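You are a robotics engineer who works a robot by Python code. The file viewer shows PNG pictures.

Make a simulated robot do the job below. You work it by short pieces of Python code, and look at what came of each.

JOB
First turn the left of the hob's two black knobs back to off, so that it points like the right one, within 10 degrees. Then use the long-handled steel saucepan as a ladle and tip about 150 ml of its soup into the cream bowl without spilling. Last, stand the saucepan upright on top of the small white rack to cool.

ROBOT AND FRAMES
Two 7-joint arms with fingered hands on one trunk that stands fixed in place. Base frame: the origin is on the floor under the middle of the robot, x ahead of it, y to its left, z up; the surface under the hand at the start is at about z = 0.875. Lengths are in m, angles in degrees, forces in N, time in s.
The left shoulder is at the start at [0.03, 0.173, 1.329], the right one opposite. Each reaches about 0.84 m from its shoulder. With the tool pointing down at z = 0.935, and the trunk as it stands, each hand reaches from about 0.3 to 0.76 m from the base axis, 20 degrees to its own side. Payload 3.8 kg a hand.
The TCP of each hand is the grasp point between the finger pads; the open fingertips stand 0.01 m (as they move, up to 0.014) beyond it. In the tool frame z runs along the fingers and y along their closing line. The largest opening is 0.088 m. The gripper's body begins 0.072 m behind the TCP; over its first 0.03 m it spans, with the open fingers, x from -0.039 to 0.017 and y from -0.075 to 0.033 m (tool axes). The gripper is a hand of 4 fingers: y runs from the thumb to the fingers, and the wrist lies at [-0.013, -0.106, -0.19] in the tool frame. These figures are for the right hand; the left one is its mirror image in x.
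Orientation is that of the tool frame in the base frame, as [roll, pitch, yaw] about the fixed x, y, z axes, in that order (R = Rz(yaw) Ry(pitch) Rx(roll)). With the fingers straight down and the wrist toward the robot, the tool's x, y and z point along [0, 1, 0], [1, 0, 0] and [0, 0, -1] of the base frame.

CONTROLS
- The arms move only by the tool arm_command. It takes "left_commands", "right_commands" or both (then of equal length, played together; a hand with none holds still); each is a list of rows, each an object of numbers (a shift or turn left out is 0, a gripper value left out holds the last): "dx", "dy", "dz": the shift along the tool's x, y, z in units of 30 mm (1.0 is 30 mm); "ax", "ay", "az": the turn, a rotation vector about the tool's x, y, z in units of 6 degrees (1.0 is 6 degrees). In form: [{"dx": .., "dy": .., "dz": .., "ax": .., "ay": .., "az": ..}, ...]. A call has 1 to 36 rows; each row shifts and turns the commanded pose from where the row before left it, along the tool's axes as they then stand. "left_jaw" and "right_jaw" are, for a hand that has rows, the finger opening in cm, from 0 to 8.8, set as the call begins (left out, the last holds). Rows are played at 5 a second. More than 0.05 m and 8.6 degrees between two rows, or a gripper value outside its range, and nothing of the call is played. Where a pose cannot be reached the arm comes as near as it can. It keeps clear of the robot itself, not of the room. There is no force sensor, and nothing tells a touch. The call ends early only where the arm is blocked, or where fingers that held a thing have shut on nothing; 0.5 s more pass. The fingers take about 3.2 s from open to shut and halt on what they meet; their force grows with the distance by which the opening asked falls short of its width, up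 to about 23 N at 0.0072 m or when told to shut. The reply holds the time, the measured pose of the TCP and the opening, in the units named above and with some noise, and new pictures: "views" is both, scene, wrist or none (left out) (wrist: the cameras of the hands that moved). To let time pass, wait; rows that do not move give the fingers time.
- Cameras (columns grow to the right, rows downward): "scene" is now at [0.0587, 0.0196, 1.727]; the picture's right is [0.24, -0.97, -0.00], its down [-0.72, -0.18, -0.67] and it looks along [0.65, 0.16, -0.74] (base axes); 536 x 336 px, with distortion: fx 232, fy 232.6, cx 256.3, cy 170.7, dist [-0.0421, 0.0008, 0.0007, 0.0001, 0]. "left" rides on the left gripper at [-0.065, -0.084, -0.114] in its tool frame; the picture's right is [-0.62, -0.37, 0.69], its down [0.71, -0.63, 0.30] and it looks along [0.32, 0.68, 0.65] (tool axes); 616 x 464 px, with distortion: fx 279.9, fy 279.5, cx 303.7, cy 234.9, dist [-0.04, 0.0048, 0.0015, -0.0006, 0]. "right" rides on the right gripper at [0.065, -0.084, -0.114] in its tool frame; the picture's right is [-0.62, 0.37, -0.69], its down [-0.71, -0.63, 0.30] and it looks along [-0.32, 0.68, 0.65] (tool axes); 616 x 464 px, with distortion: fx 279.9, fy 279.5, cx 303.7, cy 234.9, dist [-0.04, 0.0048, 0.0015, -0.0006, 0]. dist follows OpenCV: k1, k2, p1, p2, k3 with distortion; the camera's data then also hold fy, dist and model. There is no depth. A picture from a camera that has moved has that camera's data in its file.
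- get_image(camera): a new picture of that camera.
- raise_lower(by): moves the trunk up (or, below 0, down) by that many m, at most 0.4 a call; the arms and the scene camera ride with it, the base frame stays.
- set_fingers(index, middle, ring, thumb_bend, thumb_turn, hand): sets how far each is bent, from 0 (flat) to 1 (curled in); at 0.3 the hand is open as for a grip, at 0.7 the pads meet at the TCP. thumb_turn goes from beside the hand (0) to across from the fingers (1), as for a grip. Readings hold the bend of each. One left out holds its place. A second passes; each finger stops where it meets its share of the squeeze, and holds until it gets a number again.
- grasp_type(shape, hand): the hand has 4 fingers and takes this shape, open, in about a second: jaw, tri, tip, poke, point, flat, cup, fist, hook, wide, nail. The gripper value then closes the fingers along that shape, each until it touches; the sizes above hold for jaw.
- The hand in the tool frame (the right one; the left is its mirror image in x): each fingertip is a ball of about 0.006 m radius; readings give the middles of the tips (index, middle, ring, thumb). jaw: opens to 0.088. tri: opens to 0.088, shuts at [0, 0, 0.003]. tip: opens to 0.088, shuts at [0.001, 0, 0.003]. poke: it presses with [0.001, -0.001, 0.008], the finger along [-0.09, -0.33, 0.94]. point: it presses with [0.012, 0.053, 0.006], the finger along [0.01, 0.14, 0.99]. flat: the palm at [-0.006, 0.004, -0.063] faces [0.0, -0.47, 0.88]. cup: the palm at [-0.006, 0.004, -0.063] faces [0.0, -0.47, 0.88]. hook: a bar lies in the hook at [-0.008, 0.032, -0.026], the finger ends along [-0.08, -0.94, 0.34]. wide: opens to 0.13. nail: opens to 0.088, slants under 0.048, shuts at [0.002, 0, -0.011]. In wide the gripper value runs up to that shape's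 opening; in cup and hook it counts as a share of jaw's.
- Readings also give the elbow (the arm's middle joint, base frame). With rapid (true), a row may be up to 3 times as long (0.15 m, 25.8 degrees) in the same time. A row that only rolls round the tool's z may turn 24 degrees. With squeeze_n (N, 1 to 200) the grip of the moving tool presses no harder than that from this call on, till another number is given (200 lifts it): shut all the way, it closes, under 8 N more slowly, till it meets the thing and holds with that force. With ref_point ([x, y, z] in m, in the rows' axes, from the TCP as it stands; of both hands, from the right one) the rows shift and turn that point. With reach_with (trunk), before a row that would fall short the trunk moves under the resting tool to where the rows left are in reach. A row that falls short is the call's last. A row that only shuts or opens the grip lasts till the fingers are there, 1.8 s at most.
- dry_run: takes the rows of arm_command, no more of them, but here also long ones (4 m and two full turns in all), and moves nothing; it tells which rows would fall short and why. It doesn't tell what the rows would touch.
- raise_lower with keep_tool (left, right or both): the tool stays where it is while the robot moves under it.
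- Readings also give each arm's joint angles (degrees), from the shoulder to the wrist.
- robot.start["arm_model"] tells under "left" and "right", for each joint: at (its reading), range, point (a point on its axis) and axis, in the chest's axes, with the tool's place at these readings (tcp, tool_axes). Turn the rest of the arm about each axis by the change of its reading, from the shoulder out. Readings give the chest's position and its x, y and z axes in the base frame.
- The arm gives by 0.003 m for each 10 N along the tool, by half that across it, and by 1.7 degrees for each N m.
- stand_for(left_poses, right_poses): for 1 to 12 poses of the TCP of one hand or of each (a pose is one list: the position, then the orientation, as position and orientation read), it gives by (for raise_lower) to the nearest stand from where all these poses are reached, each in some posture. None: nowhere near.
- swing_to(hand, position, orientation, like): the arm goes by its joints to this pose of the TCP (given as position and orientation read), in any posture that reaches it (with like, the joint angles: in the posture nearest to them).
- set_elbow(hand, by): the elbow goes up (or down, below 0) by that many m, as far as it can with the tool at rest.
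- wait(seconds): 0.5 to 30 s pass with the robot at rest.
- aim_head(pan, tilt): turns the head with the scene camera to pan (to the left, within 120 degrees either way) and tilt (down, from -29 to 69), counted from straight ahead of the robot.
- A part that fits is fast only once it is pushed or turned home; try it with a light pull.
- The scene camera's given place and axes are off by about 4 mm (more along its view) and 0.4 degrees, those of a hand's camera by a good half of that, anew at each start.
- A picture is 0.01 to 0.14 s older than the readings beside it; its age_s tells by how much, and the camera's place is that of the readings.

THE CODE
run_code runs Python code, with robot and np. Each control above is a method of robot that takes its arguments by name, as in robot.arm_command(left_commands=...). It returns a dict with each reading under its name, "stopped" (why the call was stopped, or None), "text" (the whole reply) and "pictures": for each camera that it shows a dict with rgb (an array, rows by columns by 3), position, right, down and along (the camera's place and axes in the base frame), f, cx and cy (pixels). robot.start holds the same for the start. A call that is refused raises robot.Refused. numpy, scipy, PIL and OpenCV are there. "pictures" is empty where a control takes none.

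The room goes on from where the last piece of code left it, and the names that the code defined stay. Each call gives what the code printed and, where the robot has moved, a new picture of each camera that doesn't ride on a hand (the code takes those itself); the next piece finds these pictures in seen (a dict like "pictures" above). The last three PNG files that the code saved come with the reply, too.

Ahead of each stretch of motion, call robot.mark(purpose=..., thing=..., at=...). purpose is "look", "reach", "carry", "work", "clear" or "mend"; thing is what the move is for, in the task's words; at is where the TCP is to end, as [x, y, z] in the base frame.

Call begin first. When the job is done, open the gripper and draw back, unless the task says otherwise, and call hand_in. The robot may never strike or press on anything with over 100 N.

Request:
begin()

```text
The code runs in /workdir/runs/start0.
time: 0.0
left_position: [0.5018, 0.1983, 1.2889]
left_orientation: [-180.0, 0.0, 90.1]
left_grip_width: 0.0876
left_shape: jaw
left_bend: [0.3, 0.3, 0.3, 0.3, 0.97]
left_fingertips: [[-0.005, 0.0492, 0.0017], [0.0089, 0.05, 0.0025], [0.0231, 0.0496, 0.0001], [-0.0006, -0.05, 0.0008]]
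left_joint angles: [-8.7, 13.3, -7.2, 114.4, -48.4, 21.2, 36.5]
left_elbow: [0.14, 0.2674, 1.619]
right_position: [0.4194, -0.2004, 1.2637]
right_orientation: [-179.9, 0.0, 90.0]
right_grip_width: 0.0874
right_shape: jaw
right_bend: [0.3, 0.3, 0.3, 0.3, 0.97]
right_fingertips: [[0.0046, 0.0491, 0.002], [-0.0089, 0.0497, 0.0027], [-0.0226, 0.0504, -0.0008], [-0.0003, -0.0502, 0.001]]
right_joint angles: [7.5, 2.8, 8.6, 133.1, -72.3, 17.8, 59.8]
right_elbow: [0.0778, -0.2853, 1.6279]
trunk travel left (down, up): [-0.336, 0.254]
chest position: [0.0002, 0.0009, 1.3303]
chest axes: [[1.0, -0.0002, -0.0002], [0.0002, 1.0, 0.0], [0.0002, 0.0, 1.0]]
head pan, tilt: [14.1, 47.9]
at 0 s; pictures: scene
```

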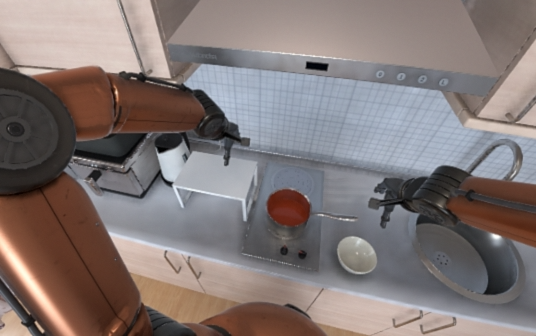

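```python
import cv2, json
from PIL import Image
print(robot.start.keys())
print(robot.start['arm_model'])
P={}
for c in ['scene','left','right']:
    r=robot.get_image(camera=c)
    p=r['pictures'][c]; P[c]=p
    print(c,{k:v for k,v in p.items() if k!='rgb'})
    im=Image.fromarray(p['rgb']); 
    s=3 if c=='scene' else 2
    im.resize((im.width*s,im.height*s),Image.LANCZOS).save(f'{c}.png')
```

```text
dict_keys(['stopped', 'text', 'time', 'left_position', 'left_orientation', 'left_grip_width', 'left_shape', 'left_bend', 'left_fingertips', 'left_joint angles', 'left_elbow', 'right_position', 'right_orientation', 'right_grip_width', 'right_shape', 'right_bend', 'right_fingertips', 'right_joint angles', 'right_elbow', 'trunk travel left (down, up)', 'chest position', 'chest axes', 'head pan, tilt', 'pictures', 'arm_model'])
{'left': {'at': [-8.75, 13.26, -7.17, 114.36, -48.39, 21.2, 36.49], 'range': [[-129.0, 129.0], [-84.0, 118.0], [-147.0, 147.0], [2.0, 147.0], [-164.0, 164.0], [-115.0, 115.0], [-172.0, 172.0]], 'point': [[0.0297, 0.1192, -0.1483], [0.0297, 0.1734, 0.0003], [0.0516, 0.2026, 0.0899], [0.1373, 0.2669, 0.2916], [0.2344, 0.2547, 0.2643], [0.395, 0.2111, 0.1491], [0.4371, 0.2111, 0.0932]], 'axis': [[-0.0002, 0.3429, 0.9394], [0.1521, 0.9284, -0.3389], [-0.2266, -0.301, -0.9263], [0.0308, 0.9484, -0.3157], [-0.7934, 0.2153, 0.5694], [0.475, 0.8039, 0.358], [-0.602, 0.0002, 0.7985]], 'slides': [False, False, False, False, False, False, False], 'tcp': [0.501, 0.1985, -0.0407], 'tool_axes': [[0.0003, 1.0, 0.0], [1.0, -0.0003, 0.0003], [0.0003, 0.0, -1.0]]}, 'right': {'at': [7.49, 2.8, 8.63, 133.12, -72.34, 17.77, 59.78], 'range': [[-129.0, 129.0], [-84.0, 118.0], [-147.0, 147.0], [2.0, 147.0], [-164.0, 164.0], [-115.0, 115.0], [-172.0, 172.0]], 'point': [[0.0297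, -0.1192, -0.1483], [0.0297, -0.1734, 0.0003], [0.0344, -0.2071, 0.0908], [0.0807, -0.2845, 0.3007], [0.1725, -0.2675, 0.2604], [0.3133, -0.2141, 0.1253], [0.3554, -0.2141, 0.0694]], 'axis': [[0.0002, 0.3429, -0.9394], [0.1303, 0.9314, 0.34], [0.0482, -0.3485, 0.9361], [-0.0198, 0.9366, 0.3497], [0.6959, 0.2641, -0.6678], [-0.6901, 0.5034, -0.52], [0.602, 0.0003, -0.7985]], 'slides': [False, False, False, False, False, False, False], 'tcp': [0.4192, -0.2014, -0.0645], 'tool_axes': [[-0.0001, 1.0, 0.0003], [1.0, 0.0001, 0.0002], [0.0002, 0.0003, -1.0]]}}
scene {'position': array([0.0587, 0.0196, 1.727 ]), 'right': array([ 2.434e-01, -9.699e-01, -1.000e-04]), 'down': array([-0.7198, -0.1806, -0.6702]), 'along': array([ 0.6501,  0.1632, -0.7422]), 'f': 232.0, 'cx': 256.3, 'cy': 170.7, 'fy': 232.6, 'dist': array([-0.0421,  0.0008,  0.0007,  0.0001,  0.    ]), 'model': 'radial', 'age_s': 0.03}
left {'position': array([0.417 , 0.133 , 1.4018]), 'right': array([-0.3672, -0.6204, -0.693 ]), 'down': array([-0.6298,  0.7141, -0.3058]), 'along': array([ 0.6846,  0.3241, -0.6529]), 'f': 279.9, 'cx': 303.7, 'cy': 234.9, 'fy': 279.5, 'dist': array([-0.04  ,  0.0048,  0.0015, -0.0006,  0.    ]), 'model': 'radial', 'age_s': 0.053}
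right {'position': array([ 0.3357, -0.1366,  1.379 ]), 'right': array([ 0.3675, -0.6205,  0.6928]), 'down': array([-0.6302, -0.7139, -0.3053]), 'along': array([ 0.684 , -0.3244, -0.6533]), 'f': 279.9, 'cx': 303.7, 'cy': 234.9, 'fy': 279.5, 'dist': array([-0.04  ,  0.0048,  0.0015, -0.0006,  0.    ]), 'model': 'radial', 'age_s': 0.04}
at 0 s; pictures: scene.png, left.png, right.png
```

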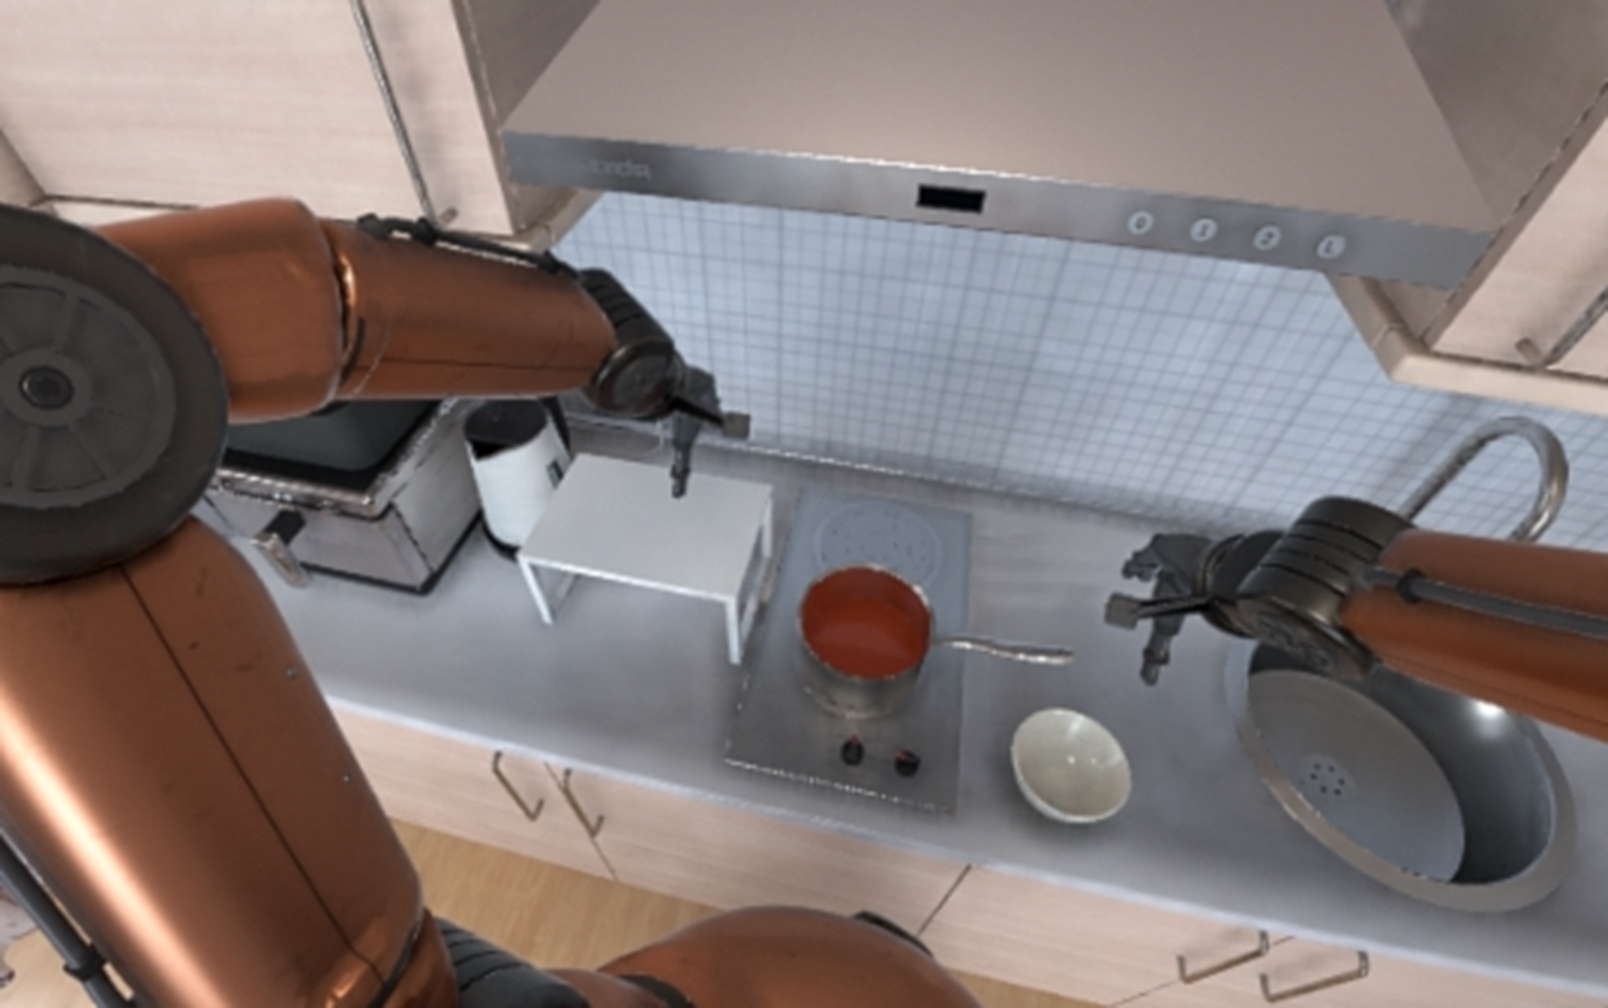

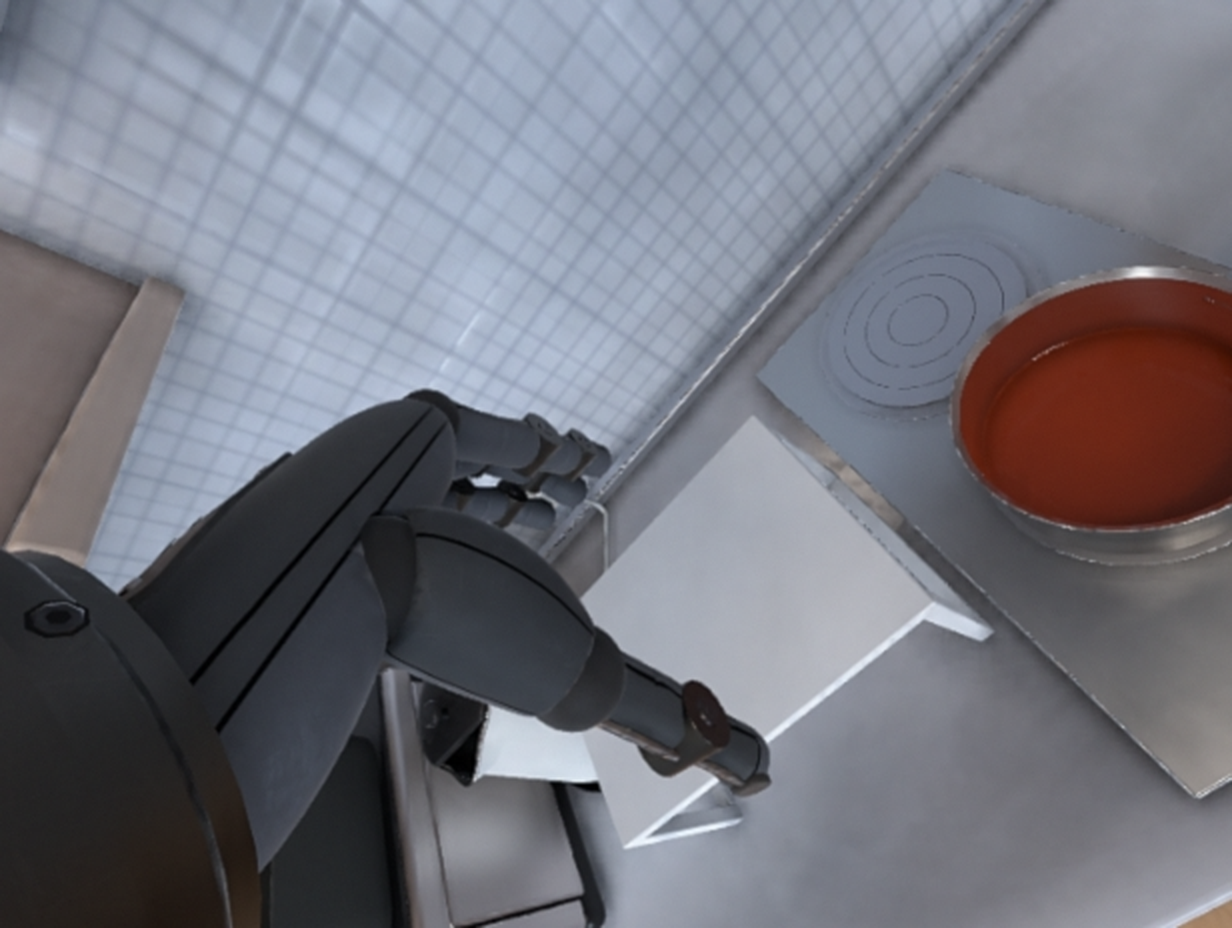

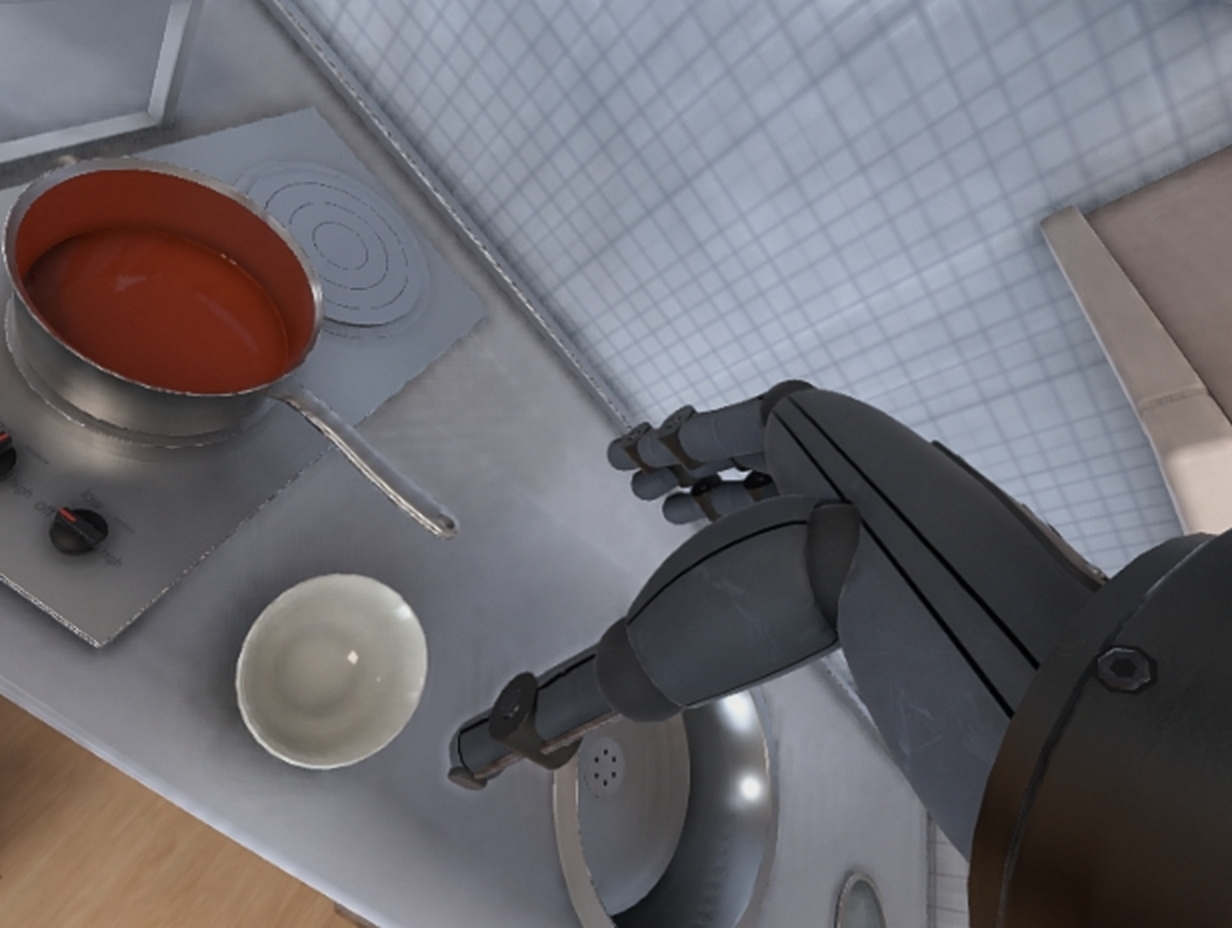

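```python
from scipy.spatial.transform import Rotation as Rot
from scipy.optimize import least_squares
def K(p): return np.array([[p['f'],0,p['cx']],[0,p['fy'],p['cy']],[0,0,1.]])
def Rc(p): return np.array([p['right'],p['down'],p['along']])
def ray(p,uv):
    n=cv2.undistortPoints(np.array([[uv]],float),K(p),np.array(p['dist']))[0,0]
    d=Rc(p).T@np.array([n[0],n[1],1]); return d/np.linalg.norm(d)
def onz(p,uv,z):
    d=ray(p,uv); o=np.array(p['position']); return o+d*(z-o[2])/d[2]
def proj(p,X):
    X=np.atleast_2d(np.array(X,float)); c=(X-p['position'])@Rc(p).T
    uv,_=cv2.projectPoints(c,np.zeros(3),np.zeros(3),K(p),np.array(p['dist'])); return uv[:,0]
def tri(obs):
    A=np.zeros((3,3));b=np.zeros(3)
    for p,uv in obs:
        d=ray(p,uv);M=np.eye(3)-np.outer(d,d);A+=M;b+=M@p['position']
    X=np.linalg.solve(A,b)
    return X,[np.round(proj(p,X)[0]-uv,1) for p,uv in obs]
def avg(c,n=6):
    ps=[robot.get_image(camera=c)['pictures'][c] for _ in range(n)]
    p=dict(ps[0]); p['rgb']=np.mean([q['rgb'].astype(float) for q in ps],0).round().astype(np.uint8)
    for k in ['position','right','down','along']: p[k]=np.mean([q[k] for q in ps],0)
    return p
def crop(p,box,s,name,pts=None,lines=None,gamma=1.0,step=10):
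    x0,y0,x1,y1=box
    a=p['rgb'][y0:y1,x0:x1]
    a=(255*(a/255.)**gamma).astype(np.uint8)
    a=cv2.resize(a,None,fx=s,fy=s,interpolation=cv2.INTER_CUBIC).copy()
    f=lambda u,v:(int(round((u-x0+.5)*s-.5)),int(round((v-y0+.5)*s-.5)))
    for u in range((x0//step+1)*step,x1,step):
        cv2.line(a,(f(u,0)[0],0),(f(u,0)[0],8),(255,255,0),1); cv2.putText(a,str(u),(f(u,0)[0]-12,20),0,.4,(255,255,0),1)
    for v in range((y0//step+1)*step,y1,step):
        cv2.line(a,(0,f(0,v)[1]),(8,f(0,v)[1]),(255,255,0),1); cv2.putText(a,str(v),(10,f(0,v)[1]+4),0,.4,(255,255,0),1)
    if pts is not None:
        for u,v in pts: cv2.circle(a,f(u,v),2,(0,255,0),-1)
    if lines is not None:
        for L in lines:
            cv2.polylines(a,[np.array([f(*q) for q in L],np.int32)],False,(0,255,255),1)
    Image.fromarray(a).save(name)
P0={c:avg(c) for c in ['scene','left','right']}
for c in P0: print(c,P0[c]['position'],P0[c]['along'])
crop(P0['scene'],(235,170,385,285),9,'a.png')
crop(P0['right'],(0,60,250,400),4,'b.png',step=20)
crop(P0['right'],(0,200,80,300),10,'c.png')
```

```text
scene [0.0587 0.0196 1.727 ] [ 0.6501  0.1632 -0.7422]
left [0.417  0.133  1.4018] [ 0.6846  0.3241 -0.6529]
right [ 0.3357 -0.1366  1.379 ] [ 0.684  -0.3244 -0.6533]
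at 0 s; pictures: a.png, b.png, c.png
```

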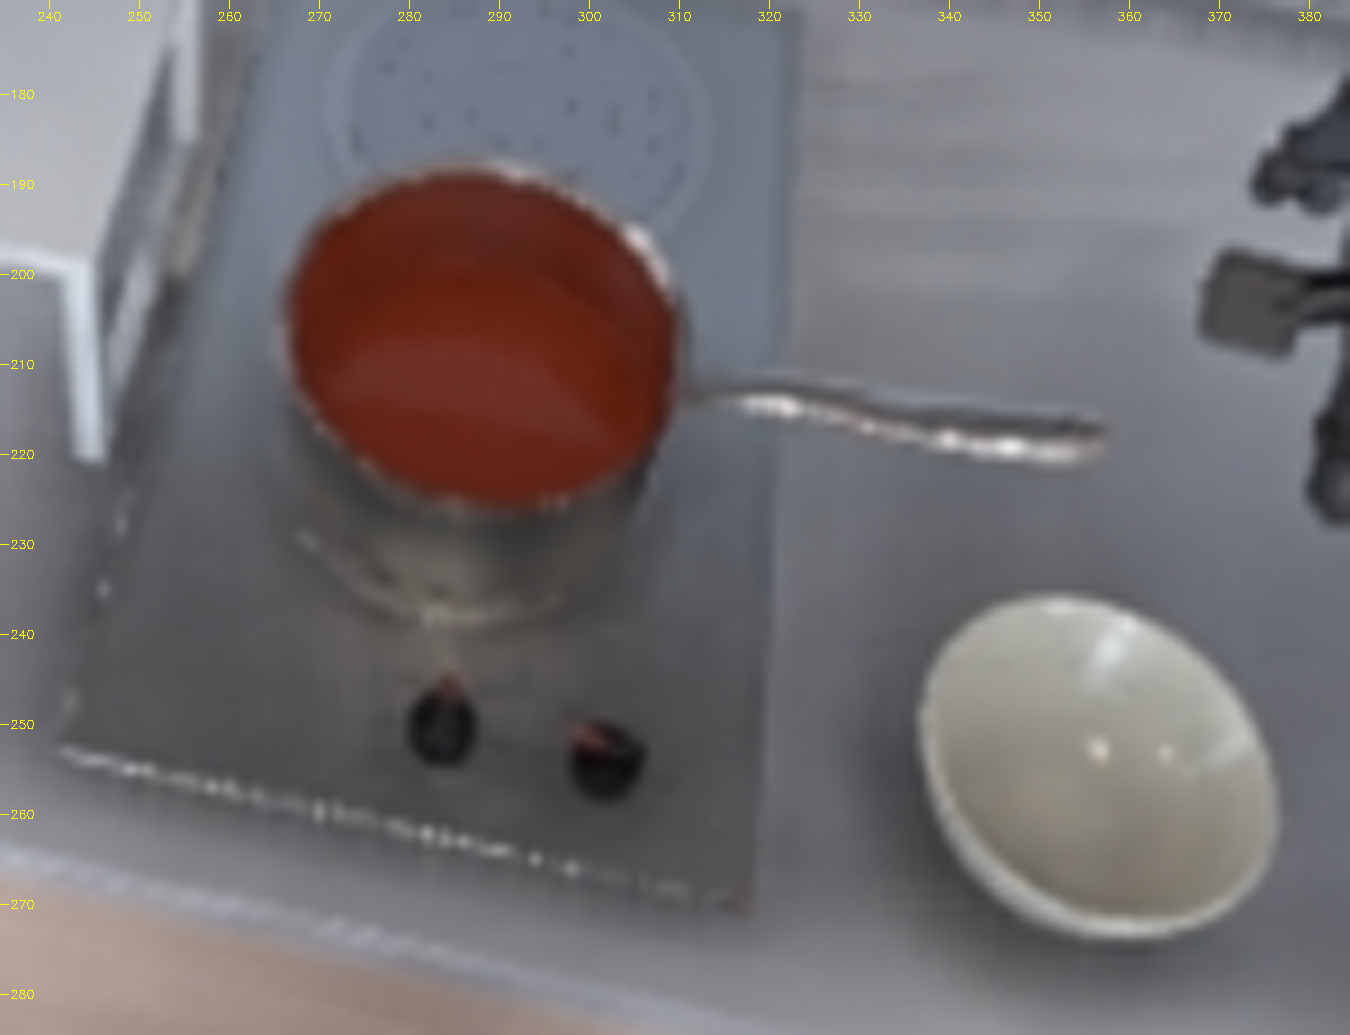

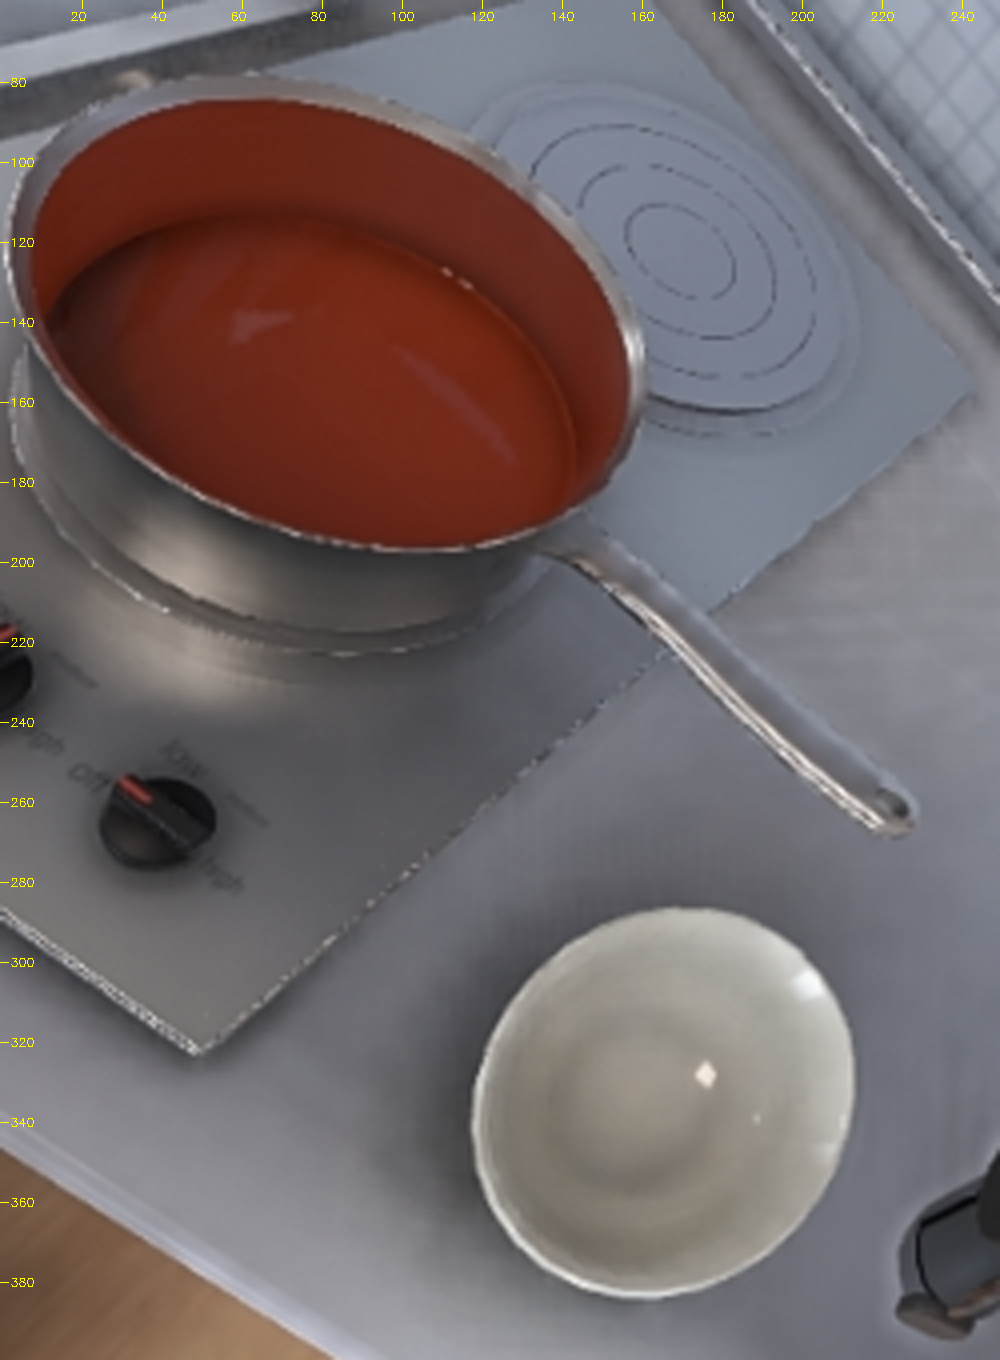

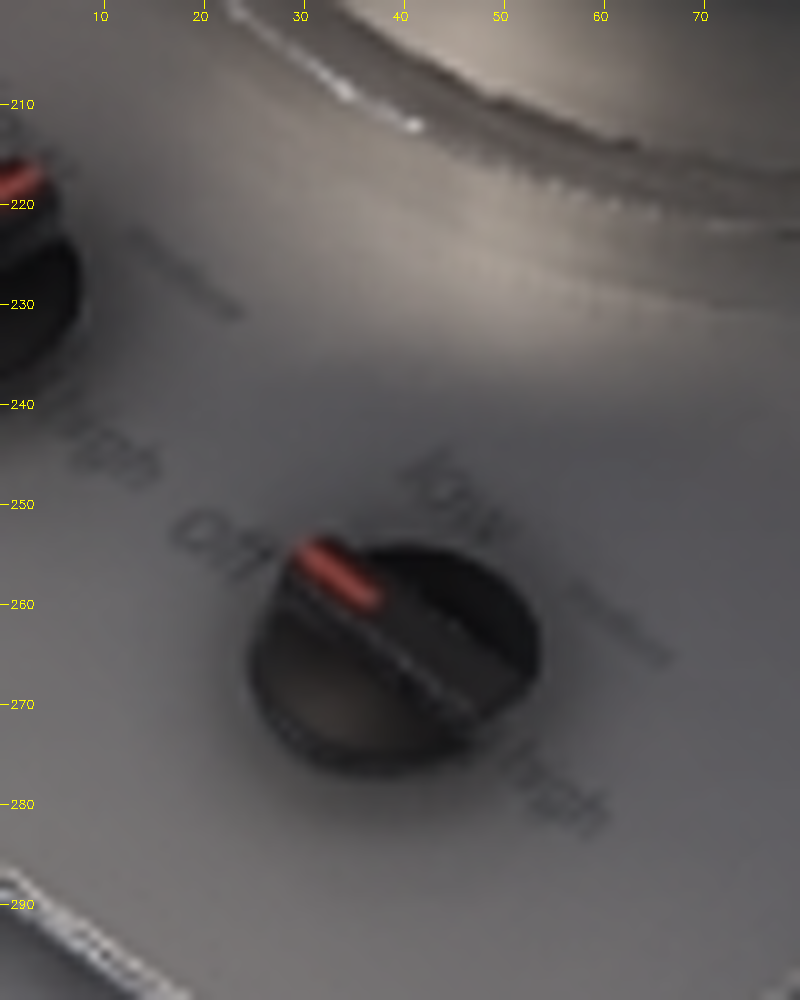

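```python
S,L,Rr=P0['scene'],P0['left'],P0['right']
def cp(box,s,x,y): return ((x+.5)/s-.5+box[0],(y+.5)/s-.5+box[1])
a=lambda x,y:cp((235,170),9,x,y); b=lambda x,y:cp((0,60),4,x,y); c=lambda x,y:cp((0,200),10,x,y)
s3=lambda x,y:cp((0,0),3,x,y); h2=lambda x,y:cp((0,0),2,x,y)
np.set_printoptions(precision=4,suppress=True)
print('hob FR',tri([(S,a(750,912)),(Rr,b(198,1053))]))
print('hob FL',tri([(S,a(57,750)),(L,h2(1197,796))]))
print('hob BR',tri([(S,s3(973,512)),(Rr,b(978,388)),(L,h2(946,168))]))
print('hob BL',tri([(S,s3(803,487)),(Rr,h2(313,107)),(L,h2(757,375))]))
print('handle end',tri([(S,a(1108,440)),(Rr,b(910,826))]))
print('R knob red',tri([(S,a(590,738)),(Rr,c(338,575))]))
print('L knob red tip',tri([(S,a(450,680)),(Rr,c(38,174))]))
print('rack FR top',tri([(S,s3(737,598)),(L,h2(932,602))]))
print('rack FL top',tri([(S,s3(519,555)),(L,h2(626,846))]))
print('rack BR top',tri([(S,s3(772,486)),(L,h2(752,417))]))
print('rack FR foot',tri([(S,s3(736,662)),(L,h2(990,636))]))
crop(L,(280,180,516,440),5,'a.png',step=20)
crop(S,(150,125,275,230),10,'b.png')
crop(L,(460,120,616,300),6,'c.png')
```

```text
hob FR (array([ 0.3842, -0.125 ,  0.887 ]), [array([0.5, 0.5]), array([-0.5, -1.8])])
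hob FL (array([0.3821, 0.1577, 0.8903]), [array([ 0.5, -0. ]), array([-0.9,  1.3])])
hob BR (array([ 0.8756, -0.1247,  0.886 ]), [array([1.5, 0.7]), array([-1.4, -1.8]), array([-1.7,  0.5])])
hob BL (array([0.877 , 0.1602, 0.8812]), [array([ 1.3, -0.6]), array([-2.4,  0.3]), array([-1.1,  1.1])])
handle end (array([ 0.571 , -0.2394,  0.981 ]), [array([0.9, 0.8]), array([-0.5, -2.6])])
R knob red (array([ 0.4291, -0.0528,  0.9087]), [array([0.4, 0.7]), array([ 0.1, -2.2])])
L knob red tip (array([0.4446, 0.007 , 0.9002]), [array([0.2, 0.4]), array([ 0.3, -1.2])])
rack FR top (array([0.5185, 0.175 , 1.0399]), [array([ 0.2, -0. ]), array([-0.3,  0.5])])
rack FL top (array([0.5201, 0.4678, 1.0289]), [array([0.2, 0.3]), array([-0.8, -0. ])])
rack BR top (array([0.6933, 0.1747, 1.059 ]), [array([ 0.3, -0.2]), array([0., 1.])])
rack FR foot (array([0.5147, 0.1792, 0.8946]), [array([ 0.5, -0. ]), array([-0.8,  1.2])])
at 0 s; pictures: a.png, b.png, c.png
```

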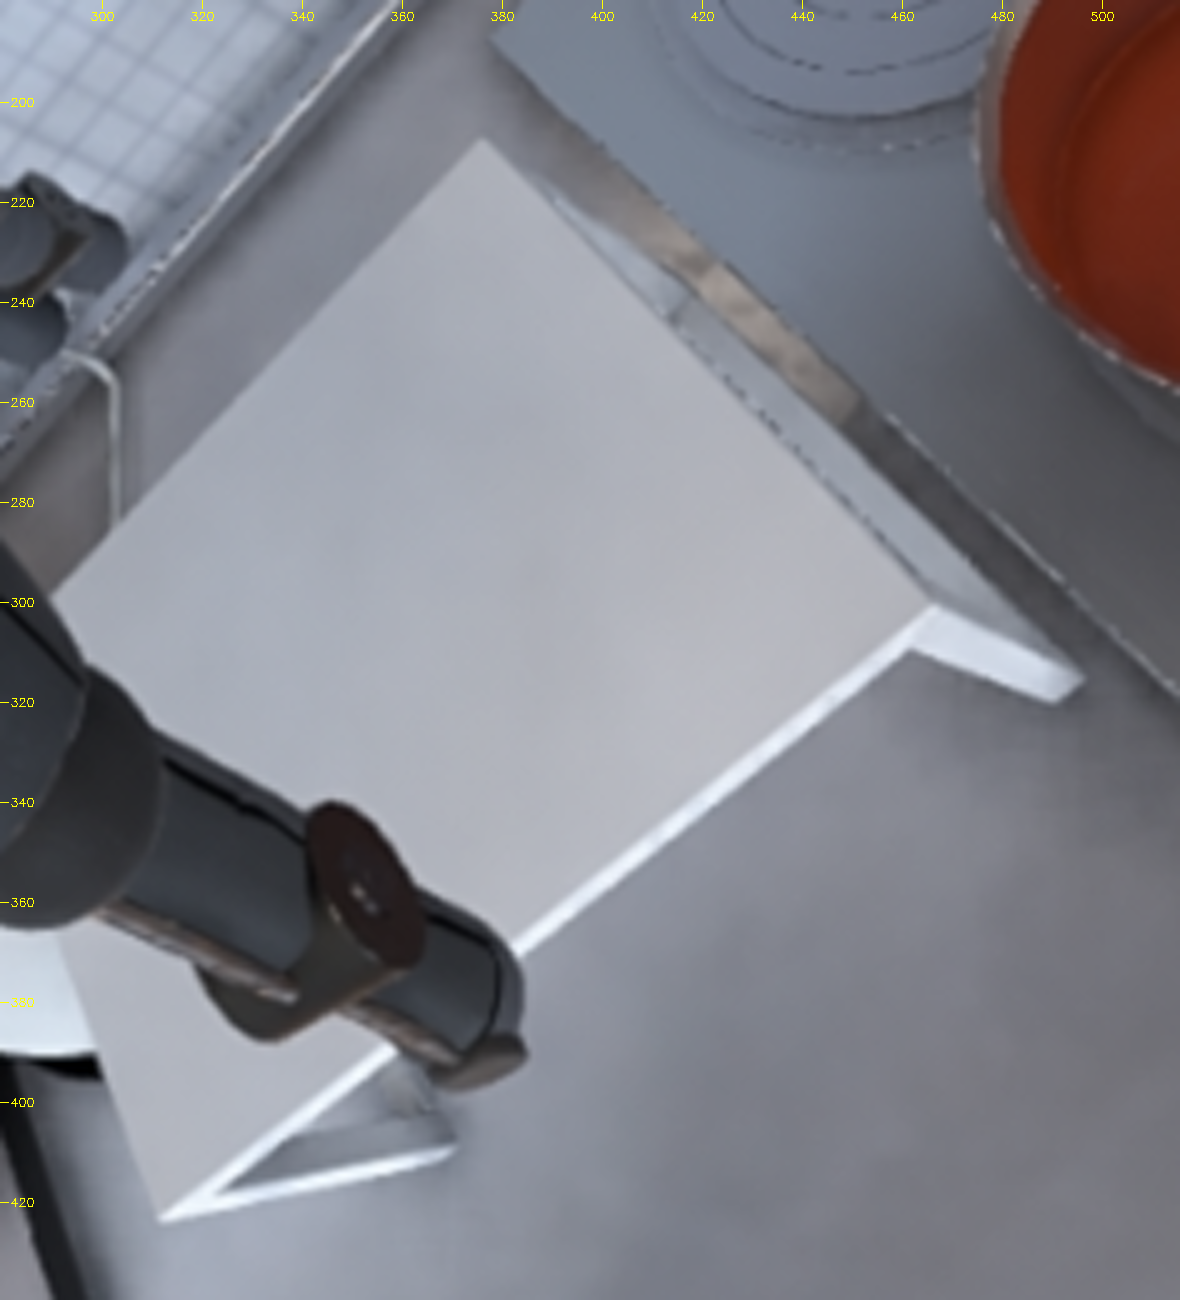

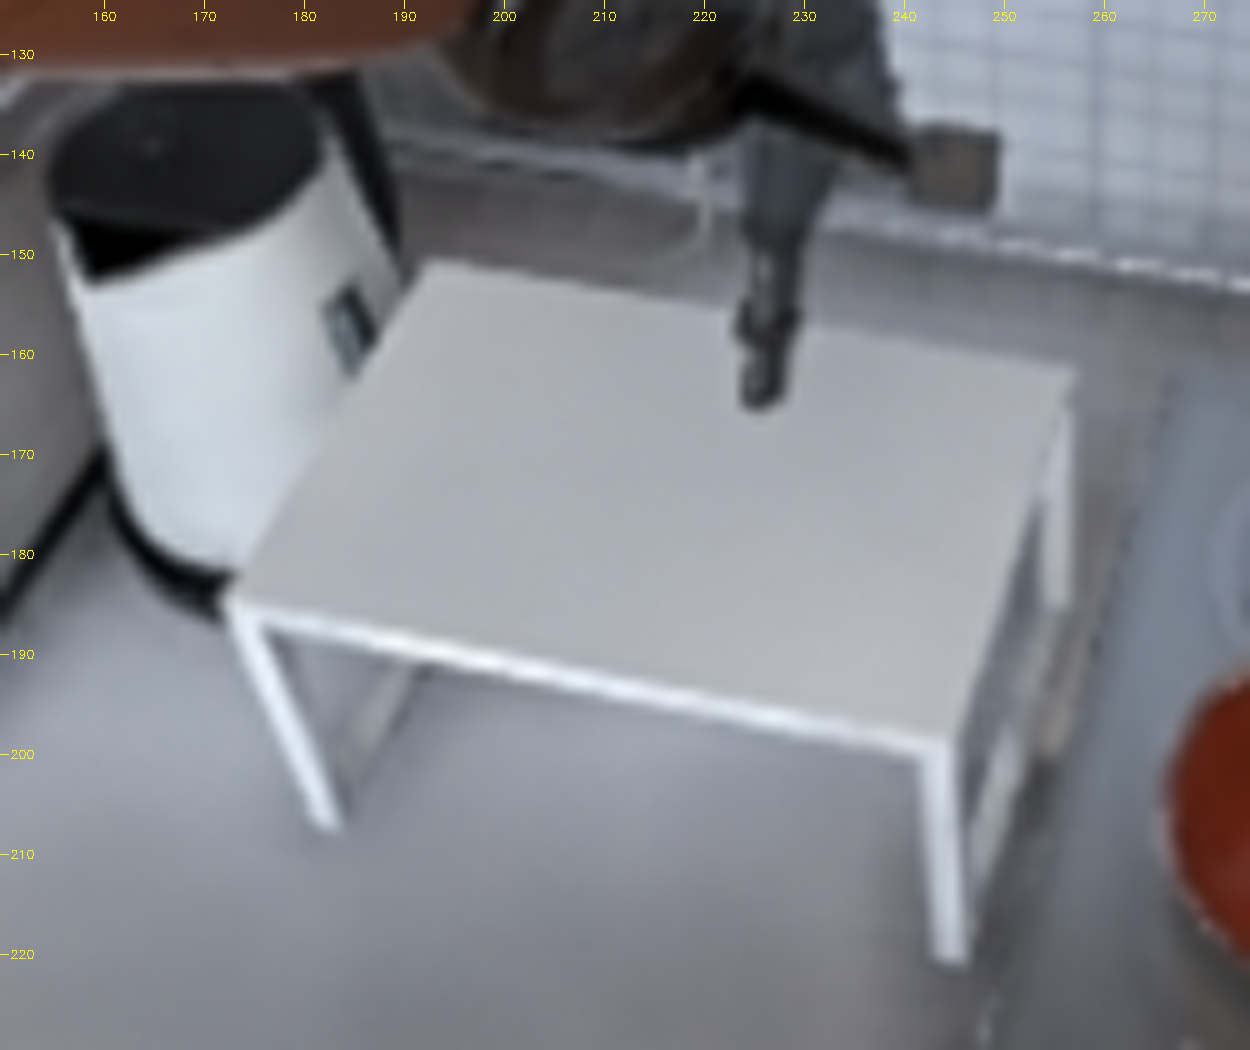

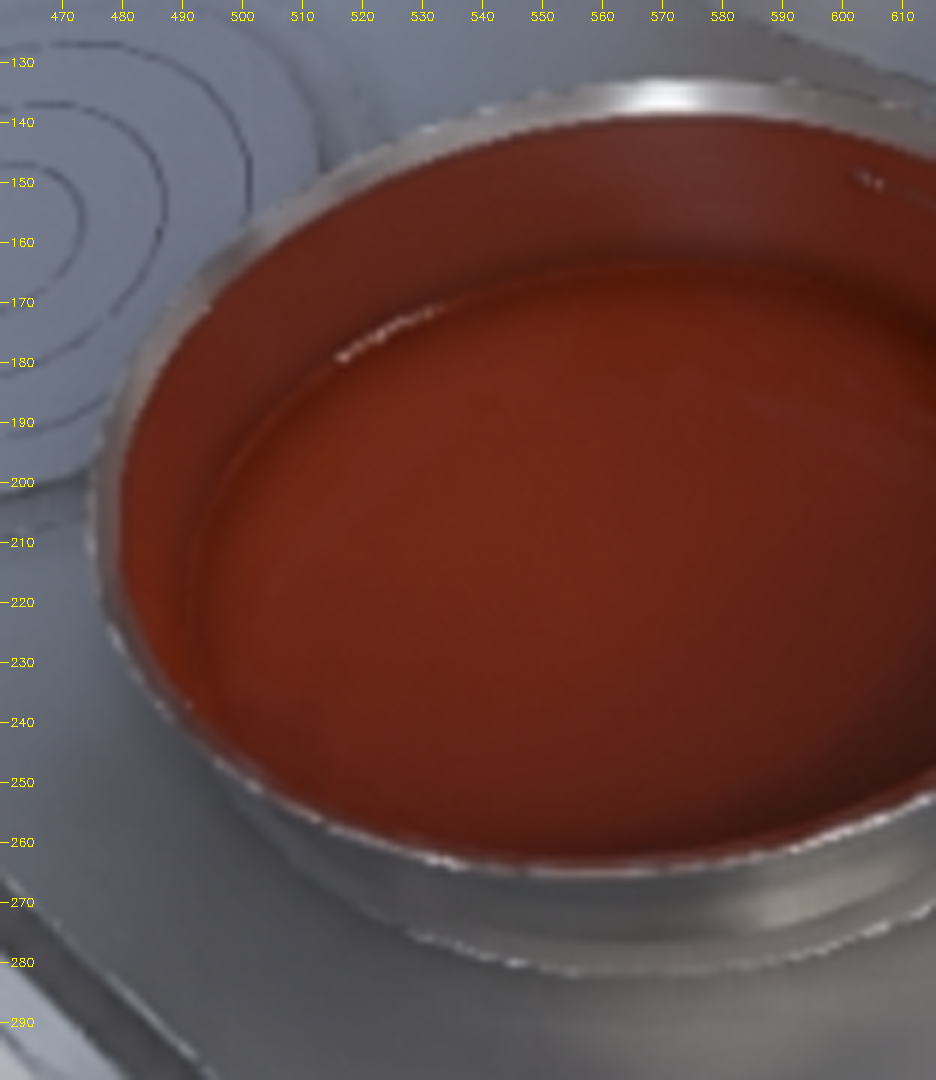

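```python
lc=lambda x,y:cp((460,120),6,x,y)
def circ(c,r,n=200):
    t=np.linspace(0,2*np.pi,n); return np.c_[c[0]+r*np.cos(t),c[1]+r*np.sin(t),np.full(n,c[2])]
def cres(q,obs):
    out=[]
    for p,pts in obs:
        for uv in pts:
            X=onz(p,uv,q[2]); out.append((np.hypot(*(X[:2]-q[:2]))-q[3])/np.linalg.norm(X-p['position'])*p['f'])
    return np.array(out)
def fitc(obs,q0):
    r=least_squares(cres,q0,args=(obs,)); return r.x,np.round(np.std(r.fun),2)
rimR=[b(*q) for q in [(4,260),(20,190),(90,106),(160,80),(250,72),(380,92),(500,150),(590,238),(645,350),(610,480),(530,533),(430,551),(330,543),(200,500),(80,415),(25,330)]]
rimL=[lc(*q) for q in [(86,510),(105,405),(200,268),(320,175),(430,126),(560,90),(670,78),(790,82),(900,103),(110,635),(225,770),(320,825),(440,865),(600,878),(800,853),(920,805)]]
rimS=[a(*q) for q in [(277,320),(330,210),(420,166),(510,160),(640,228),(684,320),(650,450),(555,508),(455,510),(365,468),(318,430)]]
pan,e=fitc([(Rr,rimR),(L,rimL),(S,rimS)],[.57,.02,.98,.09]);print('rim',pan,e)
print('rim RL',fitc([(Rr,rimR),(L,rimL)],[.57,.02,.98,.09]))
liqR=[b(*q) for q in [(55,300),(100,255),(170,226),(260,216),(360,231),(447,270),(520,328),(565,395),(578,450)]]
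liqL=[lc(*q) for q in [(193,620),(210,510),(270,415),(345,354),(430,310),(550,273),(660,264),(800,280),(900,320)]]
print('liq',fitc([(Rr,liqR),(L,liqL)],[.57,.02,.93,.08]))
bowR=[b(*q) for q in [(472,1120),(490,1040),(540,968),(610,920),(690,907),(770,928),(830,985),(855,1075),(838,1170),(790,1240),(720,1285),(640,1299),(560,1275),(495,1205)]]
bowS=[a(*q) for q in [(918,715),(945,640),(1000,602),(1060,595),(1140,615),(1220,675),(1270,760),(1279,820),(1250,890),(1190,930),(1120,939),(1030,912),(960,845),(928,780)]]
bowl,e=fitc([(Rr,bowR),(S,bowS)],[.43,-.25,.93,.07]);print('bowl',bowl,e)
plR=[b(*q) for q in [(12,410),(50,520),(100,570),(160,607),(250,643),(340,655),(430,645)]]
plL=[lc(*q) for q in [(415,935),(515,963),(600,975),(700,974),(800,955),(880,928)]]
print('plate ring',fitc([(Rr,plR),(L,plL),(S,[a(*q) for q in [(305,540),(370,595),(435,618),(500,615)]])],[.57,.02,.89,.09]))
botR=[b(*q) for q in [(125,560),(200,602),(280,625),(360,633),(440,620)]]
botL=[lc(*q) for q in [(550,933),(650,942),(750,938),(850,910)]]
for z in [.885,.89,.895,.90]:
    print(z,[round(np.hypot(*(onz(Rr,u,z)[:2]-pan[:2])),4) for u in botR],[round(np.hypot(*(onz(L,u,z)[:2]-pan[:2])),4) for u in botL])
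print('rear plate centre',tri([(Rr,b(681,251)),(L,h2(918,320))]))
crop(Rr,(120,180,240,280),10,'a.png')
crop(Rr,(105,275,225,395),9,'b.png',gamma=1.5)
crop(Rr,(0,0,180,110),7,'c.png')
```

```text
rim [0.5658 0.0162 0.9832 0.0887] 0.78
rim RL (array([0.5656, 0.0158, 0.9832, 0.0887]), np.float64(0.67))
liq (array([0.5662, 0.0156, 0.915 , 0.0806]), np.float64(0.7))
bowl [ 0.4504 -0.2469  0.942   0.0673] 1.16
plate ring (array([0.5674, 0.0155, 0.888 , 0.091 ]), np.float64(0.51))
0.885 [np.float64(0.081), np.float64(0.0803), np.float64(0.0799), np.float64(0.081), np.float64(0.0821)] [np.float64(0.0802), np.float64(0.0814), np.float64(0.0834), np.float64(0.0839)]
0.89 [np.float64(0.0825), np.float64(0.0823), np.float64(0.0819), np.float64(0.0828), np.float64(0.0834)] [np.float64(0.0812), np.float64(0.0825), np.float64(0.0844), np.float64(0.0848)]
0.895 [np.float64(0.0842), np.float64(0.0842), np.float64(0.0839), np.float64(0.0846), np.float64(0.0847)] [np.float64(0.0822), np.float64(0.0835), np.float64(0.0854), np.float64(0.0856)]
0.9 [np.float64(0.0858), np.float64(0.0861), np.float64(0.0859), np.float64(0.0864), np.float64(0.0861)] [np.float64(0.0832), np.float64(0.0846), np.float64(0.0864), np.float64(0.0865)]
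rear plate centre (array([0.7636, 0.0151, 0.8927]), [array([-0.6,  0.2]), array([-0.4, -0.6])])
at 0 s; pictures: a.png, b.png, c.png
```

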